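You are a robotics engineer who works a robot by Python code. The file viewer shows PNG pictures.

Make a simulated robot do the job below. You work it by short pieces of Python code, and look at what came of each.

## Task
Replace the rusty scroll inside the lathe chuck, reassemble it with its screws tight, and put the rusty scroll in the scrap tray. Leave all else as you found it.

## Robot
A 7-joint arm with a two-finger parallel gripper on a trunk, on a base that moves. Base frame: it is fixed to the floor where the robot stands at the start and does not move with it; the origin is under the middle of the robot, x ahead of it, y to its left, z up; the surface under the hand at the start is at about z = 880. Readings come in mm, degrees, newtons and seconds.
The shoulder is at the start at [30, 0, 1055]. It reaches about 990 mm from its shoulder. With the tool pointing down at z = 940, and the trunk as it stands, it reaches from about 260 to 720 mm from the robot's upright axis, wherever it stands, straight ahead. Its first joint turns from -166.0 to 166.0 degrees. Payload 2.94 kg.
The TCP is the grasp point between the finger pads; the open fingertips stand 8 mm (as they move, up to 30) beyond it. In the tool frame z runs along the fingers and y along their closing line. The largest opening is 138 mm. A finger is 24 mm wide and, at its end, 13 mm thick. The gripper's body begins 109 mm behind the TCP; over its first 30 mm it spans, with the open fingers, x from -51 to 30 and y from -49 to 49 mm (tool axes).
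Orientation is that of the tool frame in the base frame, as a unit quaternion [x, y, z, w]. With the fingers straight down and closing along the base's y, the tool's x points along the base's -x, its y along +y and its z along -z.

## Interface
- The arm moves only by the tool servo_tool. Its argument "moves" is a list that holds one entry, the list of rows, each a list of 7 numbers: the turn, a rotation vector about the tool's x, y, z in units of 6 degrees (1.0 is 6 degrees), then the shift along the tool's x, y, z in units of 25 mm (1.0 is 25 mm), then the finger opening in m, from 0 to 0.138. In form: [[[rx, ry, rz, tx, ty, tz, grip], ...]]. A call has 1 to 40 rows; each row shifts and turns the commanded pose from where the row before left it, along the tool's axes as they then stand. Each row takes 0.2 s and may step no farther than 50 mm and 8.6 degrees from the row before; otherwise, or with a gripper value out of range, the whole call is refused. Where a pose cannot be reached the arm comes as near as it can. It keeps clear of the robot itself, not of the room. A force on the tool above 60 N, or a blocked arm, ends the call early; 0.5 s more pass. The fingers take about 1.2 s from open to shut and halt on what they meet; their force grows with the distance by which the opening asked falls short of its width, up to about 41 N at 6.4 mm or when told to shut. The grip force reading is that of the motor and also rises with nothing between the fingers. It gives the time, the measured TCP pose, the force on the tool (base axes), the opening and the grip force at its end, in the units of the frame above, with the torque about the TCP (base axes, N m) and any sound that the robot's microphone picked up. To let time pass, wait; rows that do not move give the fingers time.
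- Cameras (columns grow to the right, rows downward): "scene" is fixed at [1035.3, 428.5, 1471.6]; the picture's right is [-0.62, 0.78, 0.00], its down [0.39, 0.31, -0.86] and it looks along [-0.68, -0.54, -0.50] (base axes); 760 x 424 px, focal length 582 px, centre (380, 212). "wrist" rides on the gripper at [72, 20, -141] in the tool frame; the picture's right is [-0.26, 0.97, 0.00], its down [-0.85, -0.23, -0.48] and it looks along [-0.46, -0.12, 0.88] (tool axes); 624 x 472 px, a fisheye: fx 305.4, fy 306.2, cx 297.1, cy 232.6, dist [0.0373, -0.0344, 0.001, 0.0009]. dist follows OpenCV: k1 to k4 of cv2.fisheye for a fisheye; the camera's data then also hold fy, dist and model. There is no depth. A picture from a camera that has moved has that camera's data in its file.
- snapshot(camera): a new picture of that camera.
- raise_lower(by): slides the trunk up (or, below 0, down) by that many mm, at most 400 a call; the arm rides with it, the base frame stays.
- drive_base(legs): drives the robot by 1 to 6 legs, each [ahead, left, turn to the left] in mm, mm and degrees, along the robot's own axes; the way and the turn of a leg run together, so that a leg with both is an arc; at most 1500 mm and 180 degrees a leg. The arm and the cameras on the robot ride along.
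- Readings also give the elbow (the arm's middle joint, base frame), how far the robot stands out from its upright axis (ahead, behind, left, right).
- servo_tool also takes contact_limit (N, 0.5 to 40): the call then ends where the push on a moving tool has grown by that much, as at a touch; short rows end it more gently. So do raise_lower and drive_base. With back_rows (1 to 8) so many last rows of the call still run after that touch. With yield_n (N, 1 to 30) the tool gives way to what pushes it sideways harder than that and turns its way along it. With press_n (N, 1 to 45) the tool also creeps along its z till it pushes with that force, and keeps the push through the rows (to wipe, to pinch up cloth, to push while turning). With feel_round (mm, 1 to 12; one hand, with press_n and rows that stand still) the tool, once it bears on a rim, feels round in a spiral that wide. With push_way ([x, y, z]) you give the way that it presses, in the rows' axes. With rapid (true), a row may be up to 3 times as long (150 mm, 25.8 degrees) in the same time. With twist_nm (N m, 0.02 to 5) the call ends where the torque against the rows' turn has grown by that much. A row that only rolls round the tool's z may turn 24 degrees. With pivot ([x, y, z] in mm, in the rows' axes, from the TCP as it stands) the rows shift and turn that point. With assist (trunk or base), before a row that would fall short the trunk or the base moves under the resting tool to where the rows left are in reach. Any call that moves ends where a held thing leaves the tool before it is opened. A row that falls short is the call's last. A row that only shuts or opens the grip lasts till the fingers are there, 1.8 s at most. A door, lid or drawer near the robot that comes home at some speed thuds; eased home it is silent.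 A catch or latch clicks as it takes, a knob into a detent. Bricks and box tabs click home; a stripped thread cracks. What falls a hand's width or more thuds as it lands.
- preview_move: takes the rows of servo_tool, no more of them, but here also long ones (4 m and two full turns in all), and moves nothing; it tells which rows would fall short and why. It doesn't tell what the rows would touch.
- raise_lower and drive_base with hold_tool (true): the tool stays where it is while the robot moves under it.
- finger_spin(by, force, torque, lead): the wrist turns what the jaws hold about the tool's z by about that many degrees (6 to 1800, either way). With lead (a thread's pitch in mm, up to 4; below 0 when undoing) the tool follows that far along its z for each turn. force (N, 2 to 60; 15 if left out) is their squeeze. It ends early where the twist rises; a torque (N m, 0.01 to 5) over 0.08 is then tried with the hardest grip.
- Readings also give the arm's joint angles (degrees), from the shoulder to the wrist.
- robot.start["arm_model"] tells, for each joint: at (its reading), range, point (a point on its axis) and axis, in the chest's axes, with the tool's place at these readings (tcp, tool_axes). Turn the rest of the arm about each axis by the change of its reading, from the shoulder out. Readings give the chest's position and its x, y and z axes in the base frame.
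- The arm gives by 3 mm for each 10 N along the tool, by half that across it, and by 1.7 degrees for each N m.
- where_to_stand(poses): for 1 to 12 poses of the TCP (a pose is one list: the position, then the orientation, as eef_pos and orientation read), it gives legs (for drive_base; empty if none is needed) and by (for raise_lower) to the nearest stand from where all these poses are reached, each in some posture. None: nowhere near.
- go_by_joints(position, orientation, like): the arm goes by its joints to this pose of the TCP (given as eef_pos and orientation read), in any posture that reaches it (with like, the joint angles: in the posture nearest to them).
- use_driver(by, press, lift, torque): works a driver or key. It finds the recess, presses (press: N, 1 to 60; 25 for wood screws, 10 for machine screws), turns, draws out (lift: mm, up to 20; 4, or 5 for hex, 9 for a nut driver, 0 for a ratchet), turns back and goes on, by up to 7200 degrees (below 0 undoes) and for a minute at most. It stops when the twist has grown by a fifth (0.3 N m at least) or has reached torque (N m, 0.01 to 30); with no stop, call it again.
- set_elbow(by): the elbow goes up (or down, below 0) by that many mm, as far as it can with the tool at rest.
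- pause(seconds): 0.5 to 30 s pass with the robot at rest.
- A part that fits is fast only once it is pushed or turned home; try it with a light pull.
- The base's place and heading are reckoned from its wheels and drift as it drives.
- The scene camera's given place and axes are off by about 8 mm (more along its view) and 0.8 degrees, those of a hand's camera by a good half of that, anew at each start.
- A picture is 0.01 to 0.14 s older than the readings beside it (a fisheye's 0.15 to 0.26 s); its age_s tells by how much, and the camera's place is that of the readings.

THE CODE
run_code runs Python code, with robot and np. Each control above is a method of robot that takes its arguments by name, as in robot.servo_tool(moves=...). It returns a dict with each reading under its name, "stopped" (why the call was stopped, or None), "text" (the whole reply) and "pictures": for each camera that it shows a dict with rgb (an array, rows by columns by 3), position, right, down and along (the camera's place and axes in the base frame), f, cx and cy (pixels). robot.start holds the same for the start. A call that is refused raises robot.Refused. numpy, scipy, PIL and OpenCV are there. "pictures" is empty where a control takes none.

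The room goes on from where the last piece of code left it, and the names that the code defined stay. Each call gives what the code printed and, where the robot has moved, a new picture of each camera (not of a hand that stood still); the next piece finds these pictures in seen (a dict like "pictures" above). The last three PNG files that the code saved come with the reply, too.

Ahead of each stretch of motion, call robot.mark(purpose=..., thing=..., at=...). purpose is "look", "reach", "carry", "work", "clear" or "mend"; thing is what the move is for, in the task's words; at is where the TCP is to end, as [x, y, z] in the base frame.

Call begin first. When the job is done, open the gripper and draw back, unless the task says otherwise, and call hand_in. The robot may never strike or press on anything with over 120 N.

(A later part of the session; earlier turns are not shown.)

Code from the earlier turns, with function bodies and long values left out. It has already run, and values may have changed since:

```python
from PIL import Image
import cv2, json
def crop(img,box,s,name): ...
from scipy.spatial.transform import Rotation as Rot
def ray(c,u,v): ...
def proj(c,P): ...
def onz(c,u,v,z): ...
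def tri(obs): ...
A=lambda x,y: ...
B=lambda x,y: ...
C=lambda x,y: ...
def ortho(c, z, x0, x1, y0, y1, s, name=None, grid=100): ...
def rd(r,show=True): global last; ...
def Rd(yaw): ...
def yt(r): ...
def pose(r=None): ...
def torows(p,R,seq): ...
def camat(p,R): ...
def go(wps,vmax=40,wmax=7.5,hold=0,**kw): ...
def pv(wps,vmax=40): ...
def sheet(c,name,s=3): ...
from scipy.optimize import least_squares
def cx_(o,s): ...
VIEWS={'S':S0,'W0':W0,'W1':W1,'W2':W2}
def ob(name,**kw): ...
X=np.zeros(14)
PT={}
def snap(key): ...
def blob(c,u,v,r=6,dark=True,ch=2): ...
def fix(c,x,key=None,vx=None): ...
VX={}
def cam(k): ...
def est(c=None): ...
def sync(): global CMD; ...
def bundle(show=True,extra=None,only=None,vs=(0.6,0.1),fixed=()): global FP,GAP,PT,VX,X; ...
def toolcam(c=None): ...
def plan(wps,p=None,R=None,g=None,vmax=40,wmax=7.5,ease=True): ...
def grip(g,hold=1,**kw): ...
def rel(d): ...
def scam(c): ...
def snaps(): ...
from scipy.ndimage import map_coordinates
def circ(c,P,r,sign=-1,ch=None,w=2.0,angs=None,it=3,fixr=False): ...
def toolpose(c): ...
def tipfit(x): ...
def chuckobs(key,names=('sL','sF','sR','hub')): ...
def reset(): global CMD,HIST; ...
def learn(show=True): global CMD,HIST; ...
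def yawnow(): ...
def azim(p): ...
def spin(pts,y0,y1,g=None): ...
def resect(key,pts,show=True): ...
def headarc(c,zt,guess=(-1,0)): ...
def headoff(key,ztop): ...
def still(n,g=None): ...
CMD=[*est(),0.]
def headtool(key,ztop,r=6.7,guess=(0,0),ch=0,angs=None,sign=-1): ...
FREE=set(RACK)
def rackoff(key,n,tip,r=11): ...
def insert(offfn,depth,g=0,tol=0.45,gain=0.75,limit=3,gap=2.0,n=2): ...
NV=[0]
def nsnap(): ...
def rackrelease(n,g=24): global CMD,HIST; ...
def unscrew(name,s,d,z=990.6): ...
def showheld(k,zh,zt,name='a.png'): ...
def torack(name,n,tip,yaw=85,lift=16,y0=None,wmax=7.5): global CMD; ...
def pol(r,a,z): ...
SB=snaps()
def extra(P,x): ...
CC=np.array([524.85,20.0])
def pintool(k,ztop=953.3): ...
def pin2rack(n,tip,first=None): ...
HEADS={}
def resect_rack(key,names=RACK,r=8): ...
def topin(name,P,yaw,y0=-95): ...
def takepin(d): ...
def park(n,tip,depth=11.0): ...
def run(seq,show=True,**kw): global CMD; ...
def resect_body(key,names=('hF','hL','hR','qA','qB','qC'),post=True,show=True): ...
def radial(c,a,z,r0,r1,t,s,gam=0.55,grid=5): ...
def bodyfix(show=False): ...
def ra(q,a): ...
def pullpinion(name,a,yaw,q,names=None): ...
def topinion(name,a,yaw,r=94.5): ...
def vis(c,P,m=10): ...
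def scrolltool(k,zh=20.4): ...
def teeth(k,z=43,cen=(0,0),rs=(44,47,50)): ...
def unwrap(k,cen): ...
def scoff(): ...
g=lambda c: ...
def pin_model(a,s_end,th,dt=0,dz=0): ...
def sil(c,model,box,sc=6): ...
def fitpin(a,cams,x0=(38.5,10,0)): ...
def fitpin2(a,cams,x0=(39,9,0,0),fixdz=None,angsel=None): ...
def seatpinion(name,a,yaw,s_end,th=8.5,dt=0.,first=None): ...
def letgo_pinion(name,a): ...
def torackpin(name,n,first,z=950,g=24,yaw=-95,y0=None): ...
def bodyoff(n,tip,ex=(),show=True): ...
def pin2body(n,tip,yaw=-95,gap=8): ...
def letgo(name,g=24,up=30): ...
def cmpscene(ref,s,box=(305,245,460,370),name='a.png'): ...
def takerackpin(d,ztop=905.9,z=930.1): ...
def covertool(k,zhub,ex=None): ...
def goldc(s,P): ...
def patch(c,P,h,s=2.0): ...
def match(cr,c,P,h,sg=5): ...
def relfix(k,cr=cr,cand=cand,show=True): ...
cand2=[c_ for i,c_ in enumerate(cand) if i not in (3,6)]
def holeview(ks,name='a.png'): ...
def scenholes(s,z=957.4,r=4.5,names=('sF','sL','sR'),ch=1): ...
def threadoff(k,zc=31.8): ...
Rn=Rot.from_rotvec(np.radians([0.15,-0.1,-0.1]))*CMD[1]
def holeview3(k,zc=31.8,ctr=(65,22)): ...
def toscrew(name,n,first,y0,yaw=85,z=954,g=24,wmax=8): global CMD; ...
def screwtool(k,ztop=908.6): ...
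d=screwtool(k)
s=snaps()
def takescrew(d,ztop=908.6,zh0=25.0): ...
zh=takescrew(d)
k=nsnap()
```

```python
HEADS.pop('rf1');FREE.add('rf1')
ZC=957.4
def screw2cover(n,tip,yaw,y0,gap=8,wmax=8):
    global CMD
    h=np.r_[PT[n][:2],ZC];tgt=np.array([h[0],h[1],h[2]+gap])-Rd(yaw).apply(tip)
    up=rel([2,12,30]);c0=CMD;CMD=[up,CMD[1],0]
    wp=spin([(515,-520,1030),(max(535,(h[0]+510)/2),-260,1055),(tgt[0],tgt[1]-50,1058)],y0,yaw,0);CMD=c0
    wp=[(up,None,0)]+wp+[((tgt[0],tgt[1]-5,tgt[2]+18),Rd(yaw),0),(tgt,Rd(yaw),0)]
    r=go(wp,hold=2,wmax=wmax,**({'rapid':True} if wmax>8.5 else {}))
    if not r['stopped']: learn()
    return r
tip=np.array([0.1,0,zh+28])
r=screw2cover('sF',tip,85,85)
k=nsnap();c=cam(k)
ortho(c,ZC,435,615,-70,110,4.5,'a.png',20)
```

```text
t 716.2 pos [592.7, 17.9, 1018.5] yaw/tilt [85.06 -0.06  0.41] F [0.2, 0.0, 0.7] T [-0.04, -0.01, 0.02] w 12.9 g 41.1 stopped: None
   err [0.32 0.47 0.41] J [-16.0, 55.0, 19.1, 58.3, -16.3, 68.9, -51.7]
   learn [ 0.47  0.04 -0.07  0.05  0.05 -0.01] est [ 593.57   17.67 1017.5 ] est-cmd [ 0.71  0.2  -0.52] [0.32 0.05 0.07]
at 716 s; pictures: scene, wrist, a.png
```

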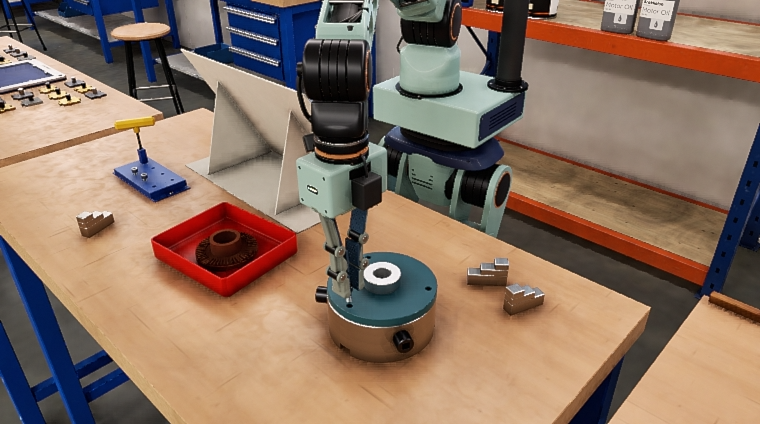

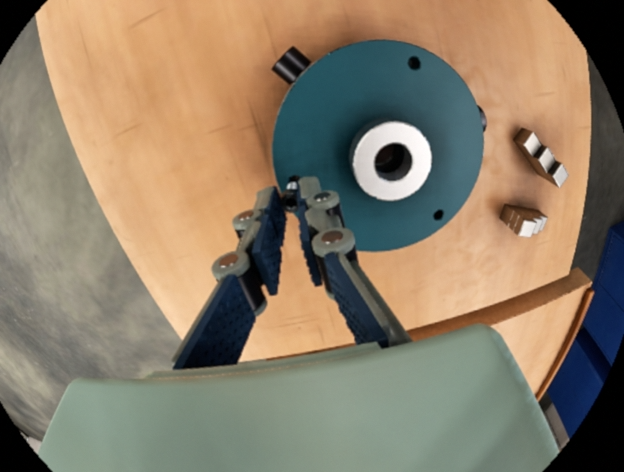

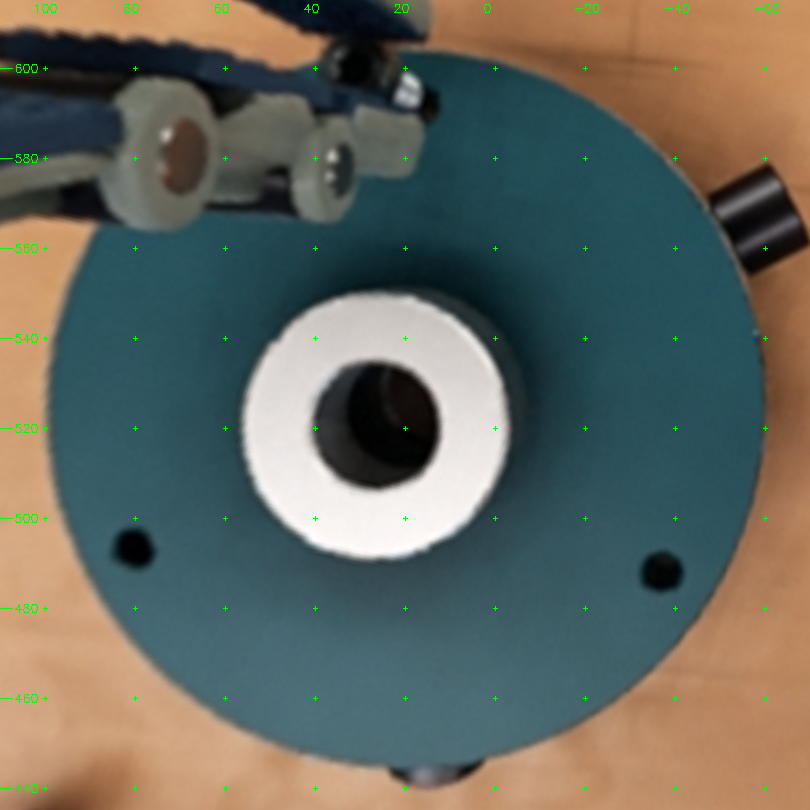

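```python
CH={n:np.r_[PT['h'+n[1]][:2],ZC] for n in ('sF','sL','sR')}
COPEN={'sF','sL','sR'};CHEAD={}
def resect_cover(key,ex=(),show=True):
    VX[key]=np.zeros(6);c=cam(key)
    for it in range(2):
        ob_=[]
        for n in COPEN:
            if n in ex or not vis(c,CH[n]): continue
            Q,rr,e=circ(c,CH[n],4.5,sign=1,ch=1,w=2.5 if it==0 else 1.3)
            if e<0.35 and abs(rr-4.5)<0.4: ob_.append((n,CH[n],proj(c,Q)[0]))
        P=np.r_[CC,974.6]
        Q,rr,e=circ(c,P,26.9,sign=-1,ch=0,w=3 if it==0 else 1.3)
        if e<0.45 and abs(rr-26.9)<0.6: ob_.append(('hub',P,proj(c,Q)[0]))
        Q,rr,e=circ(c,P,13.1,sign=1,ch=0,w=3 if it==0 else 1.3)
        if e<0.35 and abs(rr-13.1)<0.7: ob_.append(('bore',P,proj(c,Q)[0]))
        # the cover's rim
        a=np.radians(np.arange(0,360,6));U=np.stack([np.cos(a),np.sin(a),0*a],1);Pr=np.r_[CC,ZC]
        im=c['rgb'].astype(float);im=(im[...,2]-im[...,0])/(im.sum(2)+30);t=np.linspace(-3,3,41);rim=[]
        for u in U:
            if (c['position']-Pr-80*u)[:2]@u[:2]>-8: continue
            uv=proj(c,Pr+u*(79.6+t)[:,None])
            if not vis(c,Pr+80*u) or (195<uv[20,0]<375 and uv[20,1]>170): continue
            v=map_coordinates(im,[uv[:,1],uv[:,0]],order=3);g=-np.gradient(v)
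            if v[0]-v[-1]<0.15: continue
            ww=np.clip(g-0.5*g.max(),0,None);rim.append(proj(c,Pr+u*(79.6+(ww*t).sum()/ww.sum()))[0])
        def res(v):
            cc=fix(VIEWS[key],X,key,v[:6])
            rr_=np.array([np.linalg.norm(onz(cc,*uv,ZC)[:2]-CC)-v[6] for uv in rim])
            return np.r_[np.concatenate([(proj(cc,P)[0]-uv)/0.3 for n,P,uv in ob_]),rr_/0.5,v[:3]/0.9,v[3:6]/0.15,(v[6]-79.6)/0.4]
        s=least_squares(res,np.r_[np.zeros(6),79.6],loss='soft_l1');VX[key]=s.x[:6];c=cam(key)
    if show: print(key,'VX',s.x,[o[0] for o in ob_],len(rim),'res',(s.fun[:2*len(ob_)]*.3).round(1))
    return c
def coveroff(n,tip,add=(0,0)):
    k=nsnap();c=resect_cover(k,ex=(n,));q,Q=toolpose(c);d=CH[n]+np.r_[add,0]-(q+Q.apply(tip))
    print('hole - tip',d,'true-cmd',q-CMD[0],'tilt',np.degrees((Q*Rd(yawnow()).inv()).as_rotvec()).round(2));return d
d=coveroff('sF',tip)
k='V%d'%NV[0];showheld(k,zh+28,zh+28-d[2])
```

```text
V126 VX [ 0.2  -0.23  0.17  0.1  -0.14  0.09 79.41] ['sR', 'sL', 'hub', 'bore'] 36 res [ 0.1 -0.1  0.1 -0.7 -0.1 -0.2 -0.   0. ]
hole - tip [-2.4  -0.52 -6.72] true-cmd [ 1.93 -0.05 -1.21] tilt [ 0.44 -0.    0.17]
at 716 s; pictures: a.png
```

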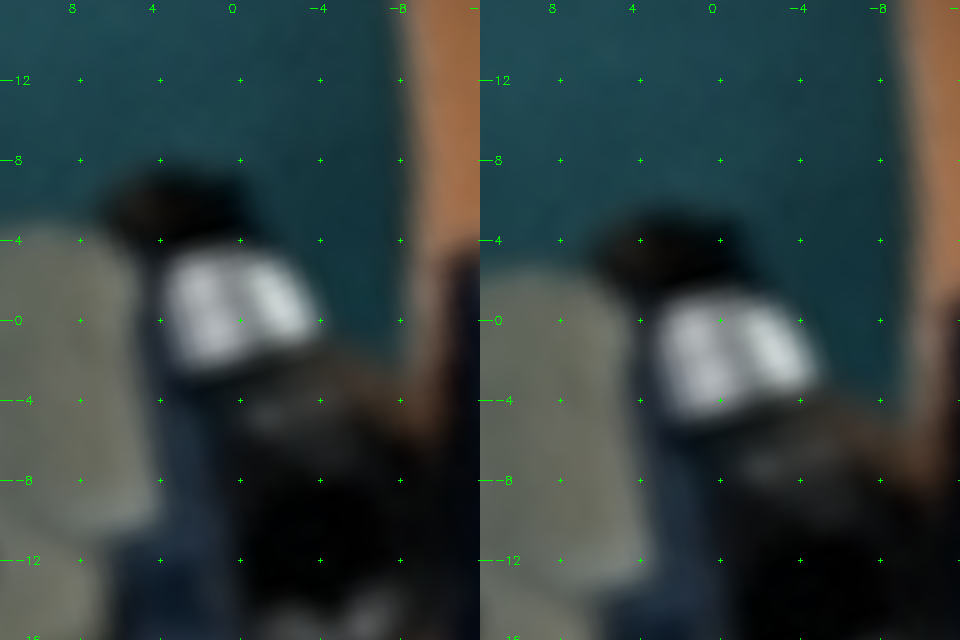

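```python
r=insert(lambda:coveroff('sF',tip,(0,-0.3)),depth=17,tol=0.45,n=2,gain=0.75,gap=1.5)
d=coveroff('sF',tip);print('depth',d[2],'head top',ZC-d[2]+28)
```

```text
V127 VX [ 0.23 -0.23  0.17  0.1  -0.14  0.1  79.39] ['sR', 'sL', 'hub', 'bore'] 36 res [ 0.1 -0.1  0.1 -0.7 -0.1 -0.2 -0.   0. ]
hole - tip [-2.4  -0.83 -6.72] true-cmd [ 1.94 -0.04 -1.21] tilt [0.44 0.   0.17]
V128 VX [ 0.63  0.82  1.13  0.2  -0.09  0.11 79.4 ] ['sR', 'sL', 'hub', 'bore'] 35 res [-0.  -0.2  0.1 -0.7 -0.1  0.  -0.   0.2]
hole - tip [-1.21 -0.51 -5.22] true-cmd [2.47 0.03 0.42] tilt [ 0.68 -0.08  0.16]
V129 VX [ 0.84  0.42  0.57  0.37 -0.22  0.09 79.48] ['sR', 'sL', 'hub', 'bore'] 35 res [ 0.  -0.2  0.1 -0.8 -0.  -0.1 -0.1  0.1]
hole - tip [-0.13  0.98 -1.59] true-cmd [ 2.23 -1.07  0.51] tilt [ 0.68 -0.16  0.2 ]
t 719.2 pos [590.9, 17.2, 995.7] yaw/tilt [85.06 -0.01 -0.16] F [2.6, 1.7, 0.1] T [0.01, -0.1, 0.03] w 12.9 g 41.4 stopped: stopped in row 6: the force on the tool changed by as much as was asked; the commanded pose now lies on the row's line, as far along as the tool got
V130 VX [ 0.94  1.11 -0.59  0.26 -0.2   0.3  79.53] ['sR', 'sL', 'hub', 'bore'] 36 res [-0.2 -0.   0.  -0.8 -0.1 -0.1  0.1  0.1]
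hole - tip [-1.01  0.1  15.53] true-cmd [ 2.23 -0.23 -1.14] tilt [ 0.26 -0.29  0.35]
depth 15.528334860840573 head top 969.8716651391594
at 719 s; pictures: scene, wrist
```

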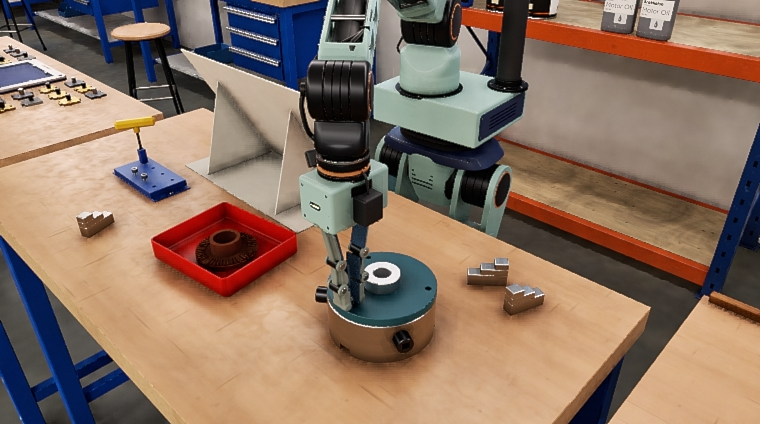

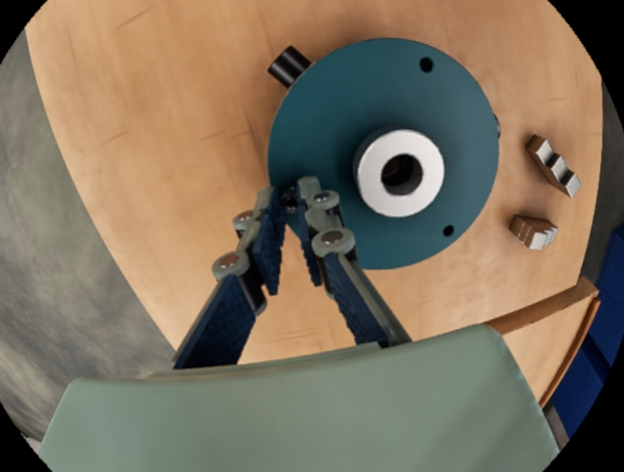

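```python
CMD[2]=0.;robot.mark(purpose='work',thing='screw 1, spin it in',at=[592.4,17.3,992])
r=run([(rel([0.35,0.25,-1.2]),CMD[1],0.)]*2)
r=rd(robot.finger_spin(by=1080,lead=1.25));print(r['text'])
CMD[2]=r['width'];reset()
k=nsnap();c=resect_cover(k,ex=('sF',));q,Q=toolpose(c);print(q,yawnow())
s=snaps();print('cover holes',scenholes(s,names=('sL','sR')).round(2).tolist())
crop(s['rgb'],(320,270,385,325),12,'a.png')
```

```text
t 719.6 pos [590.9, 17.2, 995.7] yaw/tilt [85.06 -0.01 -0.16] F [1.5, 1.5, 2.3] T [0.06, -0.08, -0.01] w 12.9 g 40.5 stopped: None
   err [-0.35 -0.25  1.2 ] J [-16.1, 56.2, 18.6, 59.9, -16.8, 66.3, -51.3]
t 772.9 pos [591.7, 16.4, 988.1] yaw/tilt [-95.03  -0.21   0.74] F [0.4, 0.4, 0.3] T [-0.04, -0.02, -0.04] w 19.7 g 0.1 stopped: None
time: 772.9
eef_pos: [591.7, 16.4, 988.1]
orientation: [0.737, 0.675, 0.003, -0.006]
contact_force: [0.4, 0.4, 0.3]
mean force: [0.07, -0.1, -0.22]
ft_torque: [-0.04, -0.02, -0.04]
width: 19.7
grip_force: 0.1
joint angles: [-33.2, 56.2, -16.9, 60.3, 16.2, 65.5, 111.8]
elbow: [277.0, -96.4, 1377.4]
trunk travel left (down, up): [-424.0, 29.0]
robot x, y, heading: [-25.4, -257.0, 0.2]
stands out: [665.0, 283.0, 368.0, 283.0]
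chest position: [-22.4, -258.9, 1204.5]
chest axes: [[1.0, 0.0022, 0.0], [-0.0022, 1.0, 0.0], [0.0, 0.0, 1.0]]
fingers rolled: 1080.0
strokes: 7
V131 VX [ 0.26 -0.09 -0.33  0.05  0.25  0.36 79.25] ['sR', 'sL', 'hub', 'bore'] 25 res [ 0.3 -0.2 -0.1  0.1  0.1 -0.5  0.  -0.1]
[593.49  17.55 989.34] -94.96629802357091
cover holes [[0.47, 1.01], [-2.86, -0.34]]
at 773 s; pictures: scene, wrist, a.png
```

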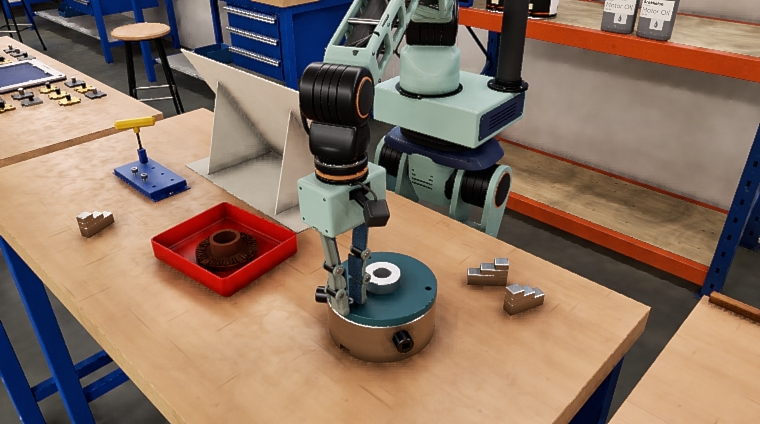

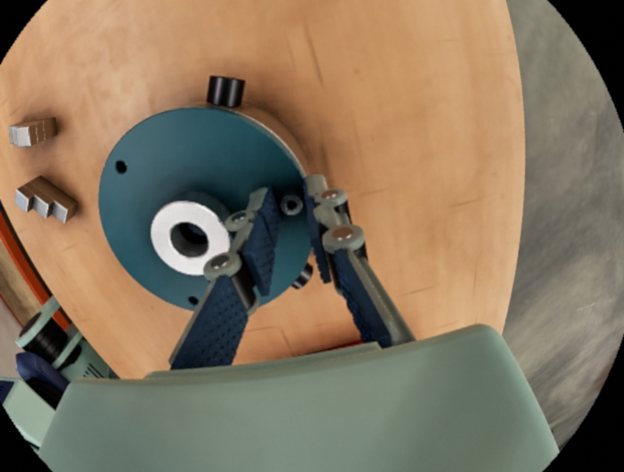

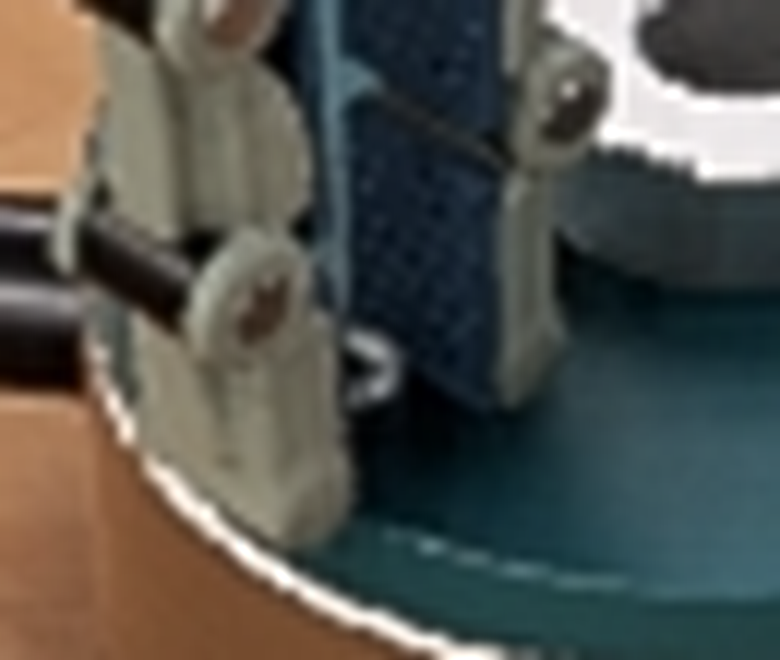

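```python
COPEN.discard('sF')
robot.mark(purpose='clear',thing='screw 1',at=[592,14,1020])
r=toscrew('screw 2','rf2',[(rel([0,0,16]),None,22),(rel([0,-4,32]),None,24)],-95,wmax=11)
k=nsnap();d=screwtool(k)
s=snaps();print('cover holes',scenholes(s,names=('sL','sR')).round(2).tolist())
S0=robot.start['pictures']['scene']
def headz(s,n,ref=S0):
    "height of a screw head over its first place, from the scene camera"
    out=[]
    for p in (ref,s):
        c=scam(p);u,v=proj(c,PT[n]+[0,0,1])[0];u0,v0=int(round(u)),int(round(v));w=p['rgb'][v0-9:v0+7,u0-7:u0+8,0].astype(float)
        a=np.clip(w-100,0,None);yy,xx=np.mgrid[v0-9:v0+7,u0-7:u0+8];out.append(np.array([(a*xx).sum(),(a*yy).sum()])/a.sum())
    dv=(proj(c,PT[n]+[0,0,1])-proj(c,PT[n]))[0];dd=out[1]-out[0];print(n,'px',dd.round(2),'higher by',round(dd[1]/dv[1],2))
headz(s,'sF')
cmpscene(S0,s,name='b.png')
```

```text
t 777.5 pos [497.7, -657.5, 954.6] yaw/tilt [85.22 -0.01 -0.16] F [0.0, 0.4, 0.6] T [-0.02, 0.0, 0.0] w 23.6 g 0.0 stopped: None
   err [-0.1   0.51  0.6 ] J [47.0, 56.1, 14.5, 66.3, -14.0, 59.1, -116.6]
   learn [ 0.59 -0.02  0.36 -0.03 -0.04  0.07] est [ 498.18 -657.91  954.38] est-cmd [-0.21  0.11  0.03] [-0.02 -0.04  0.17]
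head in tool [-0.48  0.33 45.78] r 6.72 e 0.45 -> move [-0.29  0.51 -0.  ]
cover holes [[0.38, 1.06], [-0.9, 1.54]]
sF px [ 0.25 -0.41] higher by 0.72
at 777 s; pictures: scene, wrist, b.png
```

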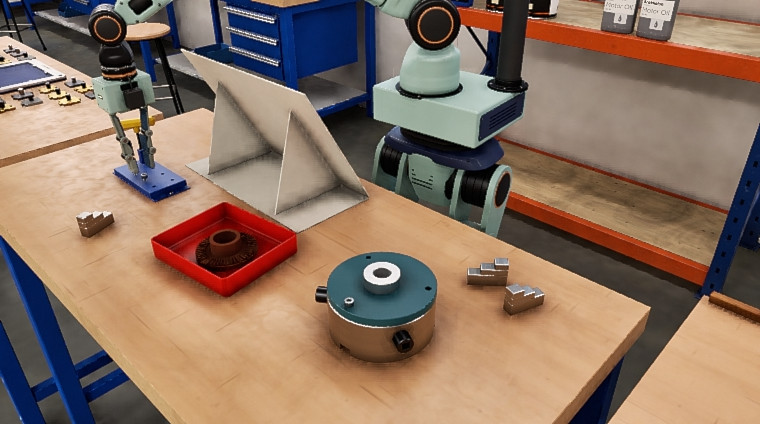

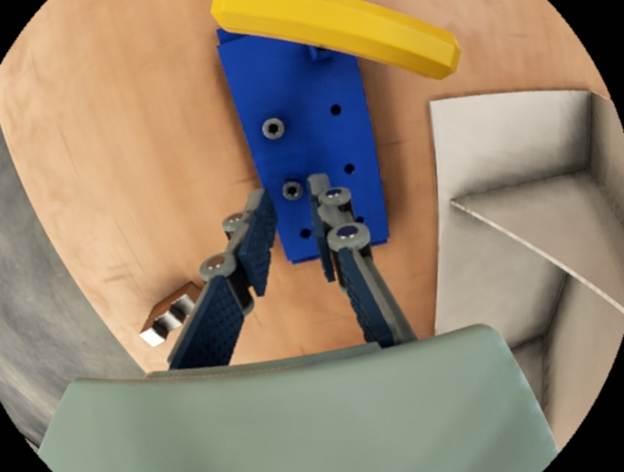

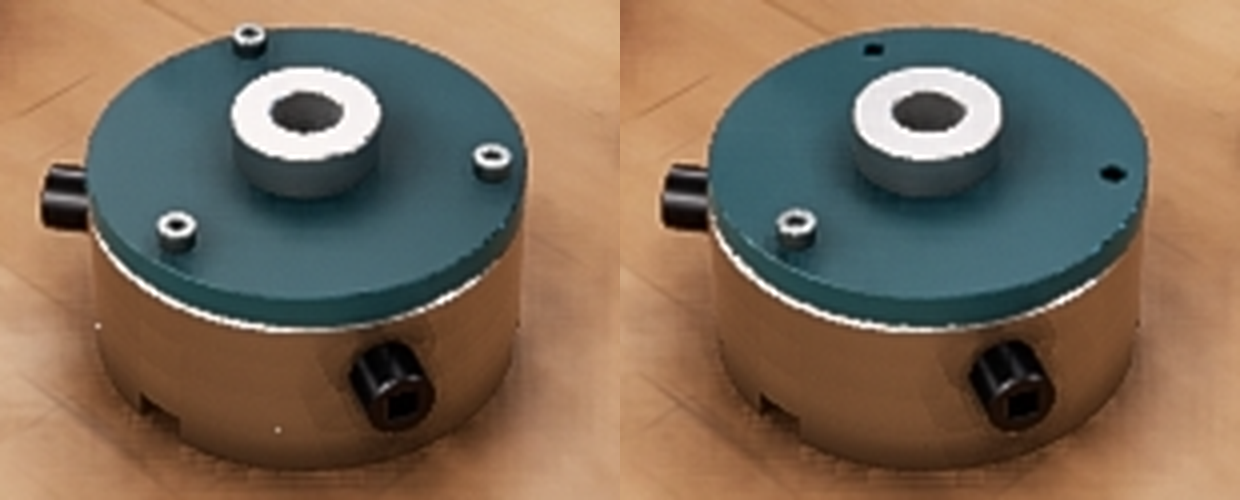

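```python
zh=takescrew(d)
robot.mark(purpose='carry',thing='screw 2 into the cover',at=[493.4,79.9,995.6])
r=go([(rel([0,0,18]),None,0)],vmax=4.5,contact_limit=8)
k=nsnap();showheld(k,zh,zh+28)
```

```text
t 778.9 pos [496.6, -657.6, 935.9] yaw/tilt [85.13 -0.01 -0.16] F [0.4, 0.5, 0.0] T [0.01, 0.01, 0.0] w 23.6 g 0.0 stopped: None
   err [-1.59  0.07  1.7 ] J [46.9, 57.6, 14.2, 66.8, -14.3, 57.2, -116.3]
head in tool [-0.42 -0.6  27.17] r 6.7 e 0.43 -> move [0.64 0.36 0.  ]
t 779.4 pos [498.5, -656.7, 933.9] yaw/tilt [85.22 -0.01 -0.16] F [-0.4, 0.2, 0.7] T [0.02, 0.02, 0.0] w 23.6 g 0.1 stopped: None
   err [-0.04  0.77  1.01] J [46.8, 57.8, 14.1, 66.7, -14.3, 57.1, -116.2]
head in tool [ 0.8  -0.12 25.67] r 6.58 e 0.39 -> move [ 0.05 -0.81  0.  ]
t 780.1 pos [498.4, -656.7, 934.2] yaw/tilt [85.22 -0.01 -0.16] F [0.6, 0.5, 1.2] T [-0.01, -0.02, 0.03] w 11.5 g 40.6 stopped: None
   err [-0.14  0.77  1.31] J [46.7, 57.8, 14.1, 66.6, -14.4, 57.2, -116.2]
head top in tool 25.969796801531515
t 781.5 pos [496.7, -658.9, 953.7] yaw/tilt [85.06 -0.01 -0.16] F [0.9, 0.3, 0.8] T [0.05, 0.03, 0.01] w 11.5 g 40.7 stopped: None
   err [-1.84 -1.43  2.81] J [47.0, 56.3, 14.4, 66.4, -14.1, 58.9, -116.5]
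at 782 s; pictures: scene, wrist, a.png
```

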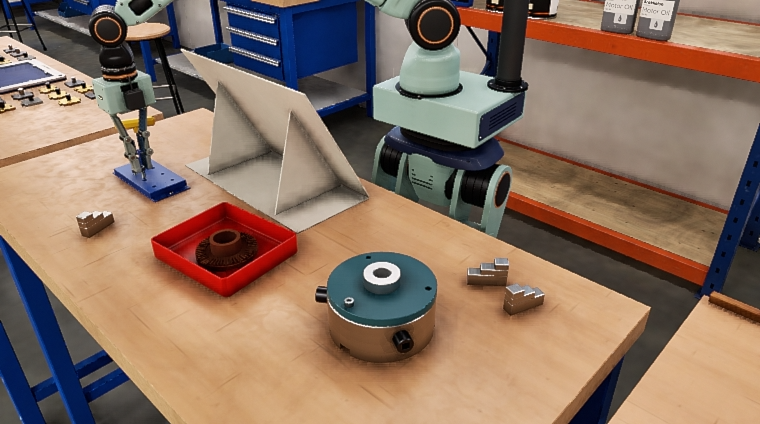

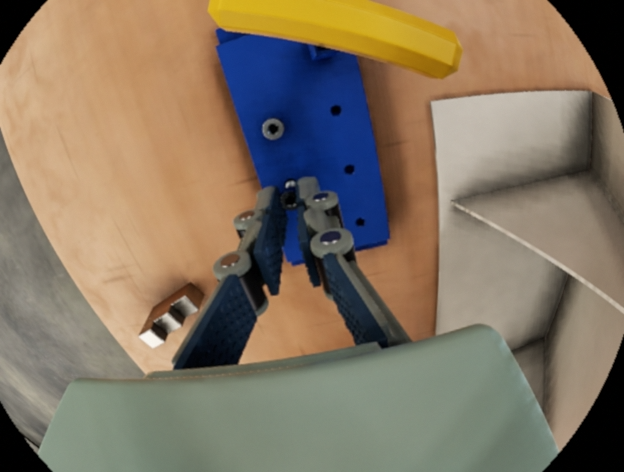

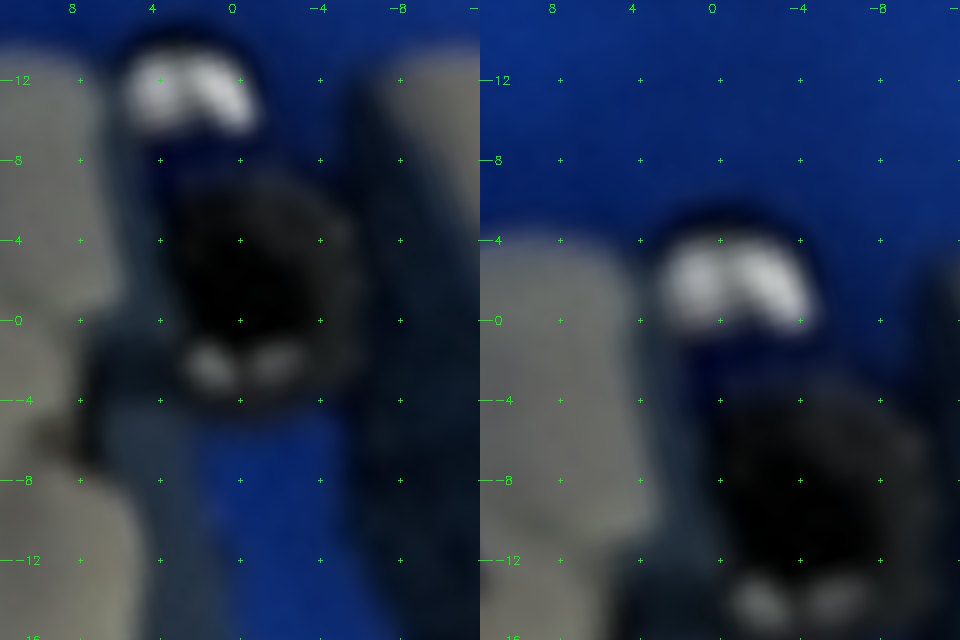

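```python
HEADS.pop('rf2');FREE.add('rf2')
tip=np.array([0.7,-0.8,zh+28])
r=screw2cover('sL',tip,85,85)
d=coveroff('sL',tip)
k='V%d'%NV[0];showheld(k,zh+28,zh+28-d[2])
```

```text
t 786.2 pos [491.0, 78.8, 1021.6] yaw/tilt [85.13 -0.25 -0.07] F [0.2, 0.1, -0.1] T [-0.02, -0.01, 0.01] w 11.5 g 40.6 stopped: None
   err [-1.59 -1.91  2.23] J [-21.7, 45.1, 21.2, 77.3, -16.9, 60.8, -39.5]
   learn [-0.53 -0.83  0.96  0.06  0.08  0.06] est [ 491.66   78.43 1021.23] est-cmd [-0.4  -1.45  0.9 ] [-0.03  0.11  0.09]
V136 VX [-0.11  0.27  0.62 -0.02 -0.16  0.08 79.6 ] ['sR', 'hub', 'bore'] 42 res [-0.1 -0.3  0.7 -0.   0.8  0.1]
hole - tip [  0.01   1.97 -10.32] true-cmd [ 0.57 -1.28  1.36] tilt [ 0.12 -0.03  0.19]
at 786 s; pictures: scene, wrist, a.png
```

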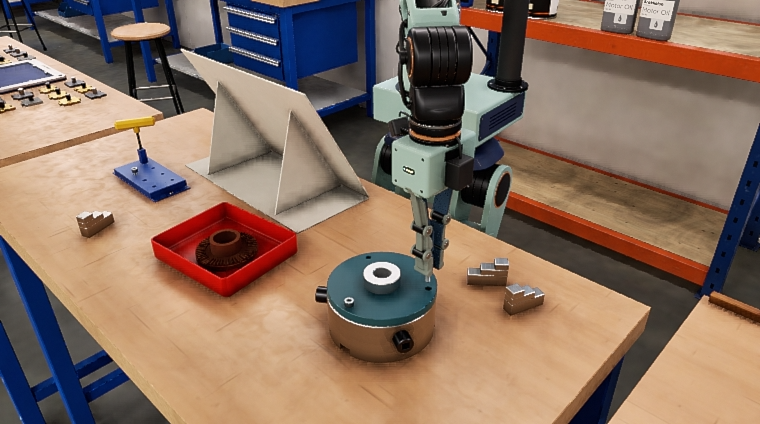

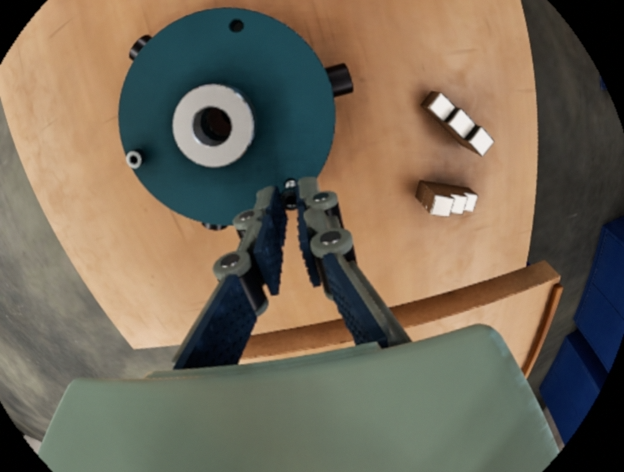

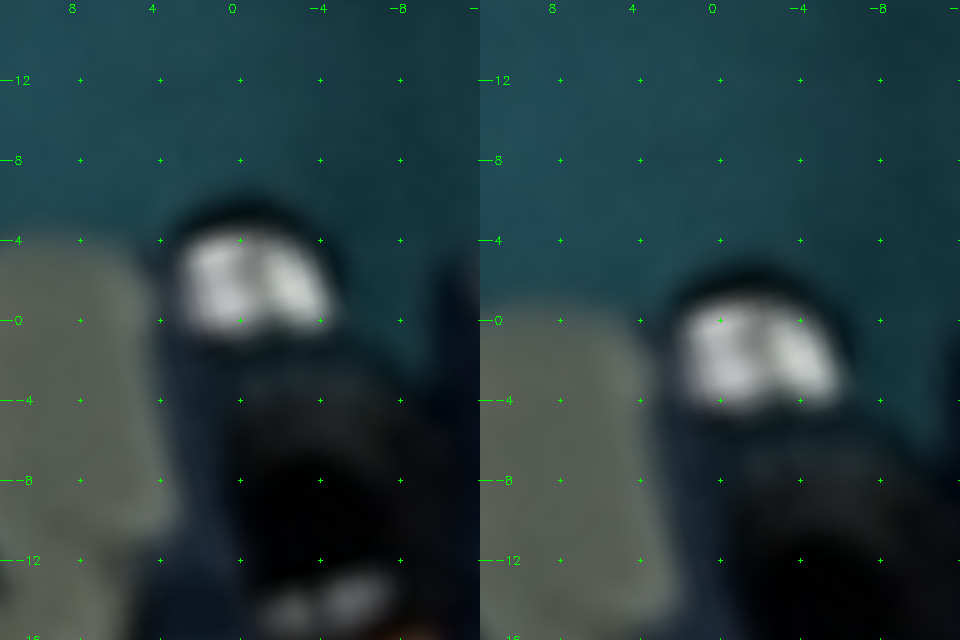

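```python
r=insert(lambda:coveroff('sL',tip,(0.2,-0.1)),depth=17,tol=0.5,n=2,gain=0.7,gap=1.5,limit=4)
d=coveroff('sL',tip);print('depth',d[2],'head top',ZC-d[2]+28)
s=snaps();print('cover holes',scenholes(s,names=('sR',)).round(2).tolist())
```

```text
V137 VX [-0.11  0.28  0.63 -0.02 -0.16  0.08 79.6 ] ['sR', 'hub', 'bore'] 42 res [-0.1 -0.3  0.7 -0.   0.8  0. ]
hole - tip [  0.21   1.87 -10.33] true-cmd [ 0.56 -1.28  1.37] tilt [ 0.12 -0.03  0.19]
V138 VX [ 0.12  0.21  2.04  0.   -0.33  0.17 79.5 ] ['sR', 'hub', 'bore'] 41 res [-0.3 -0.4  0.5 -0.   0.6 -0. ]
hole - tip [ 0.3   1.55 -5.73] true-cmd [ 0.18 -2.12  2.06] tilt [-0.04 -0.18  0.23]
V139 VX [ 0.2   0.72  1.46  0.01 -0.32  0.27 79.56] ['sR', 'hub', 'bore'] 40 res [-0.3 -0.4  0.7 -0.   0.8  0.1]
hole - tip [-0.09  0.53 -0.77] true-cmd [ 0.43 -2.23  1.33] tilt [ 0.02 -0.1   0.26]
t 789.1 pos [492.9, 80.8, 994.9] yaw/tilt [85.06  0.15 -0.33] F [1.7, -1.1, -1.3] T [0.0, -0.01, 0.0] w 11.5 g 40.8 stopped: stopped in row 6: the force on the tool changed by as much as was asked; the commanded pose now lies on the row's line, as far along as the tool got
V140 VX [ 0.3   0.67  1.41 -0.03 -0.43  0.32 79.63] ['sR', 'hub', 'bore'] 38 res [-0.3 -0.4  0.6 -0.   0.8  0.1]
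hole - tip [-1.82 -0.07 14.96] true-cmd [0.88 0.32 1.49] tilt [-0.39 -0.74  0.39]
depth 14.95552249547984 head top 970.4444775045201
cover holes [[-0.9, 1.46]]
at 789 s; pictures: scene, wrist
```

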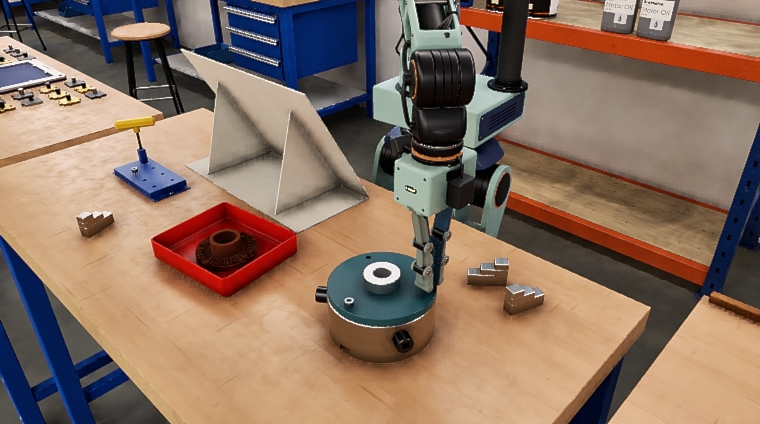

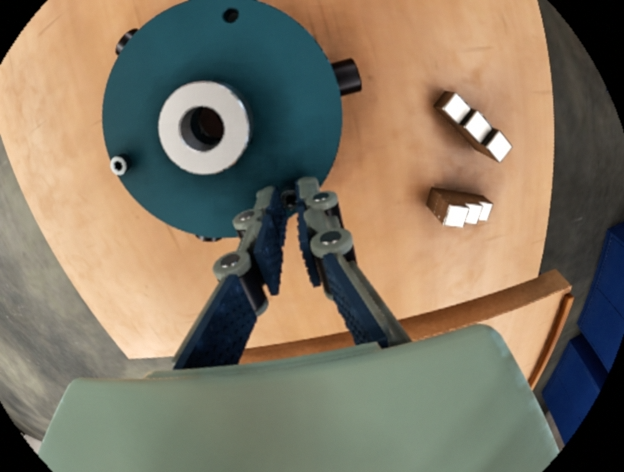

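```python
print('body holes in SB',scenholes(SB,z=943.57,ch=2).round(2).tolist())
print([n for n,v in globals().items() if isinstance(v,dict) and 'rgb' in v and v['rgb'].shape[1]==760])
def sortho(s,P,h=10,sc=20):
    c=scam(s);c['rgb']=(255*(s['rgb']/255.)**0.7).astype(np.uint8);return ortho(c,P[2],P[0]-h,P[0]+h,P[1]-h,P[1]+h,sc,None,0)[:2*h*sc,:2*h*sc]
def cross(a):
    a=a.copy();cv2.drawMarker(a,(a.shape[1]//2,a.shape[0]//2),(255,0,0),cv2.MARKER_CROSS,40,1);return a
Image.fromarray(np.hstack([cross(sortho(SB,PT['hR'])),cross(sortho(S0,PT['sR'])),cross(sortho(s,CH['sR']))])).save('a.png')
ims=[]
for kk in ('V136','V140'):
    c=cam(kk);c['rgb']=(255*(c['rgb']/255.)**0.5).astype(np.uint8);P=CH['sR'];ims.append(cross(ortho(c,943.6,P[0]-10,P[0]+10,P[1]-10,P[1]+10,20,None,0)[:400,:400]))
Image.fromarray(np.hstack(ims)).save('b.png')
```

```text
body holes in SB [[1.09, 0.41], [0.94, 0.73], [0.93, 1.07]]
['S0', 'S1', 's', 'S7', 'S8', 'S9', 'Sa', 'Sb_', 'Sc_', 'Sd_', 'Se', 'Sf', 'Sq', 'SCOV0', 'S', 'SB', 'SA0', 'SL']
at 789 s; pictures: a.png, b.png
```

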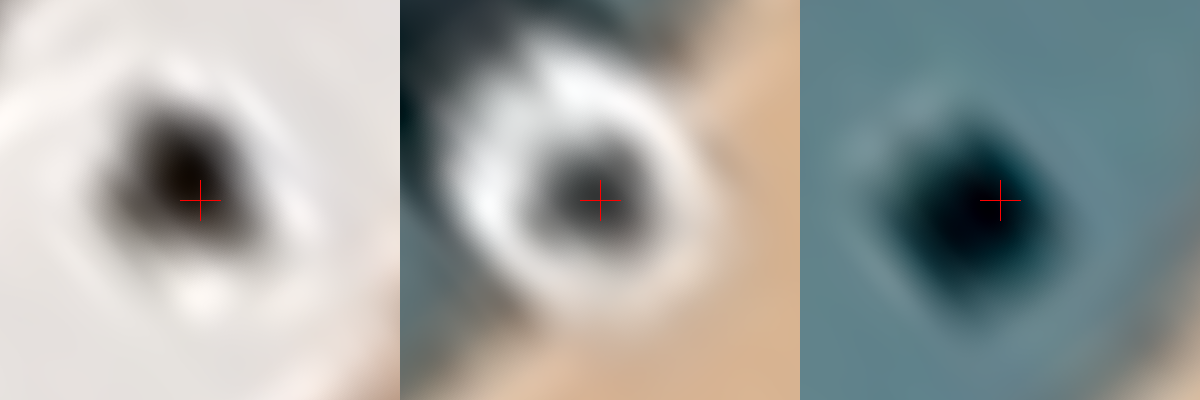

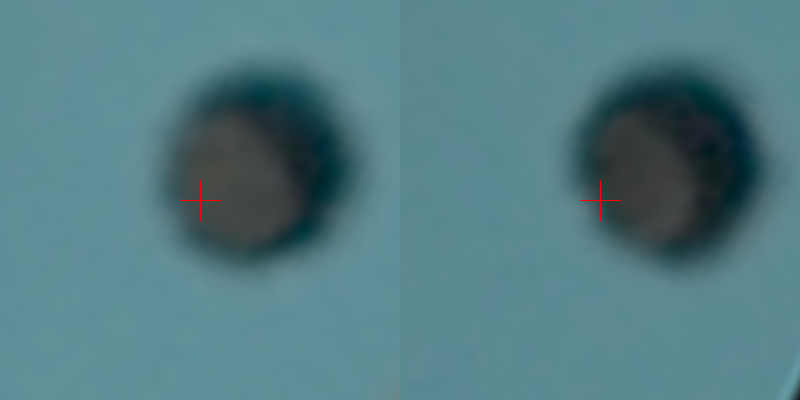

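```python
CMD[2]=0.;robot.mark(purpose='work',thing='screw 2, spin it in',at=[493.4,79.9,992])
r=run([(rel([-0.3,-1.5,0]),CMD[1],0.),(rel([-0.3,-1.5,-1.2]),CMD[1],0.),(rel([-0.3,-1.5,-1.2]),CMD[1],0.)])
d=coveroff('sL',tip);print('depth',d[2],'head top',ZC-d[2]+28)
s=snaps();print('cover holes',scenholes(s,names=('sR',)).round(2).tolist())
```

```text
t 789.7 pos [492.9, 80.6, 994.9] yaw/tilt [85.13  0.32 -0.01] F [4.4, -1.3, -0.9] T [-0.06, -0.05, -0.03] w 11.5 g 41.4 stopped: None
   err [0.3 1.3 1.2] J [-22.5, 47.1, 20.4, 77.9, -17.8, 58.0, -38.6]
V141 VX [ 0.11  0.28  0.96 -0.06 -0.27  0.25 79.64] ['sR', 'hub', 'bore'] 38 res [-0.3 -0.4  0.7 -0.   0.8  0.1]
hole - tip [-1.84 -0.21 14.79] true-cmd [1.3  1.66 2.86] tilt [-0.08 -0.64  0.33]
depth 14.793073917383254 head top 970.6069260826167
cover holes [[-0.9, 1.49]]
at 790 s; pictures: scene, wrist
```

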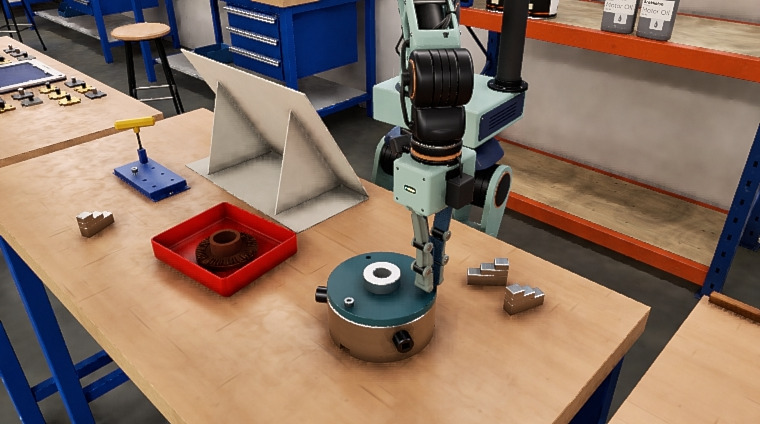

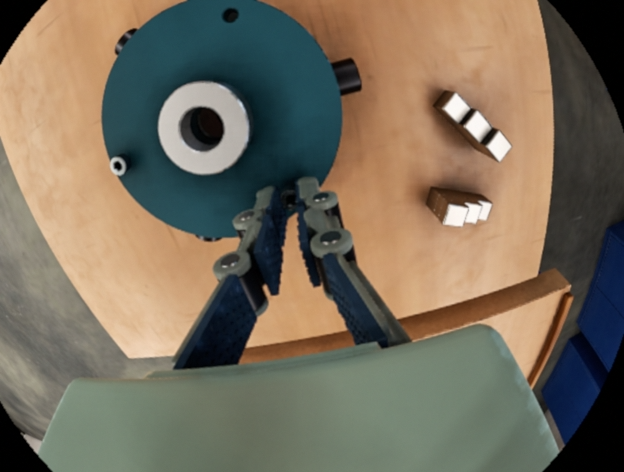

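```python
r=run([(rel([0.8,0.3,-0.5]),CMD[1],0.)]*2)
r=rd(robot.finger_spin(by=1080,lead=1.25));print(r['text'].split('\n')[-3:])
CMD[2]=r['width'];reset()
k=nsnap();c=resect_cover(k,ex=('sL',));q,Q=toolpose(c);print(q,yawnow())
s=snaps();print('cover holes',scenholes(s,names=('sR',)).round(2).tolist())
crop(s['rgb'],(395,255,460,310),12,'a.png')
```

```text
t 790.2 pos [492.9, 80.6, 994.9] yaw/tilt [85.13  0.32 -0.01] F [2.8, 0.2, -0.6] T [-0.05, -0.06, -0.05] w 11.5 g 40.7 stopped: None
   err [-0.5  1.   1.7] J [-22.5, 47.2, 20.4, 77.7, -17.8, 58.1, -38.7]
t 843.1 pos [493.4, 78.6, 992.0] yaw/tilt [-96.    -0.28   0.83] F [0.4, 0.2, 0.2] T [0.0, 0.01, 0.03] w 18.4 g 0.0 stopped: None
['chest axes: [[1.0, 0.0022, 0.0], [-0.0022, 1.0, 0.0], [0.0, 0.0, 1.0]]', 'fingers rolled: 1080.0', 'strokes: 7']
Traceback (most recent call last):
  File "code118", line 4, in <module>
    k=nsnap();c=resect_cover(k,ex=('sL',));q,Q=toolpose(c);print(q,yawnow())
                ~~~~~~~~~~~~^^^^^^^^^^^^^^
  File "code109", line 30, in resect_cover
    s=least_squares(res,np.r_[np.zeros(6),79.6],loss='soft_l1');VX[key]=s.x[:6];c=cam(key)
  File "code109", line 29, in res
    return np.r_[np.concatenate([(proj(cc,P)[0]-uv)/0.3 for n,P,uv in ob_]),rr_/0.5,v[:3]/0.9,v[3:6]/0.15,(v[6]-79.6)/0.4]
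                 ~~~~~~~~~~~~~~^^^^^^^^^^^^^^^^^^^^^^^^^^^^^^^^^^^^^^^^^^^^
ValueError: need at least one array to concatenate
at 843 s; pictures: scene, wrist
```

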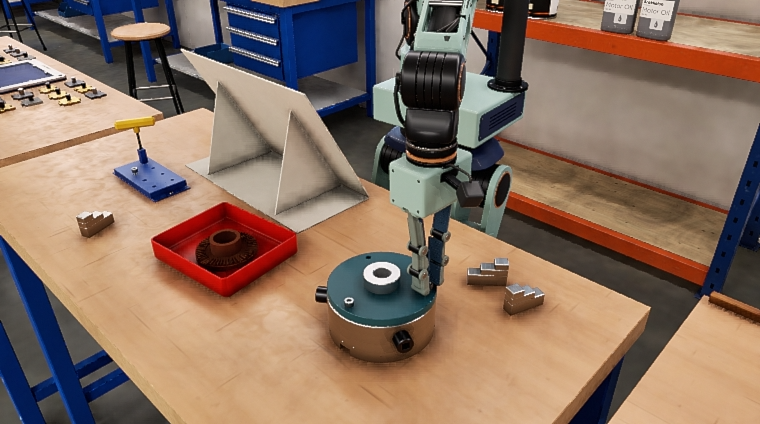

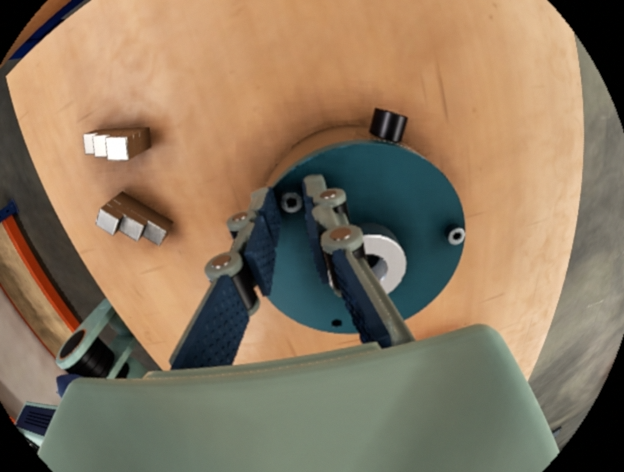

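```python
COPEN.discard('sL')
robot.mark(purpose='clear',thing='screw 2',at=[493,75,1024])
r=toscrew('screw 3','rf3',[(rel([0,0,16]),None,22),(rel([0,-4,34]),None,24)],-96,yaw=-95)
k=nsnap();d=screwtool(k)
s=snaps();print('cover holes',scenholes(s,names=('sR',)).round(2).tolist())
headz(s,'sF');headz(s,'sL')
cmpscene(S0,s,name='b.png')
```

```text
t 848.2 pos [495.8, -700.2, 956.1] yaw/tilt [-95.11   0.     0.  ] F [0.3, -0.6, -0.5] T [-0.03, 0.02, 0.01] w 23.7 g 0.1 stopped: None
   err [1.23 0.81 2.1 ] J [32.5, 62.1, -21.7, 55.9, 21.1, 65.4, 42.9]
   learn [ 1.07  0.15  1.58 -0.09  0.01  0.06] est [ 495.84 -700.64  955.88] est-cmd [0.21 0.21 0.3 ] [ 0.06  0.02 -0.05]
head in tool [-0.84 -1.69 47.28] r 6.71 e 0.22 -> move [-1.75 -0.69  0.  ]
cover holes [[-0.86, 1.5]]
sF px [ 0.22 -0.47] higher by 0.82
sL px [-0.51 -0.22] higher by 0.4
at 848 s; pictures: scene, wrist, b.png
```

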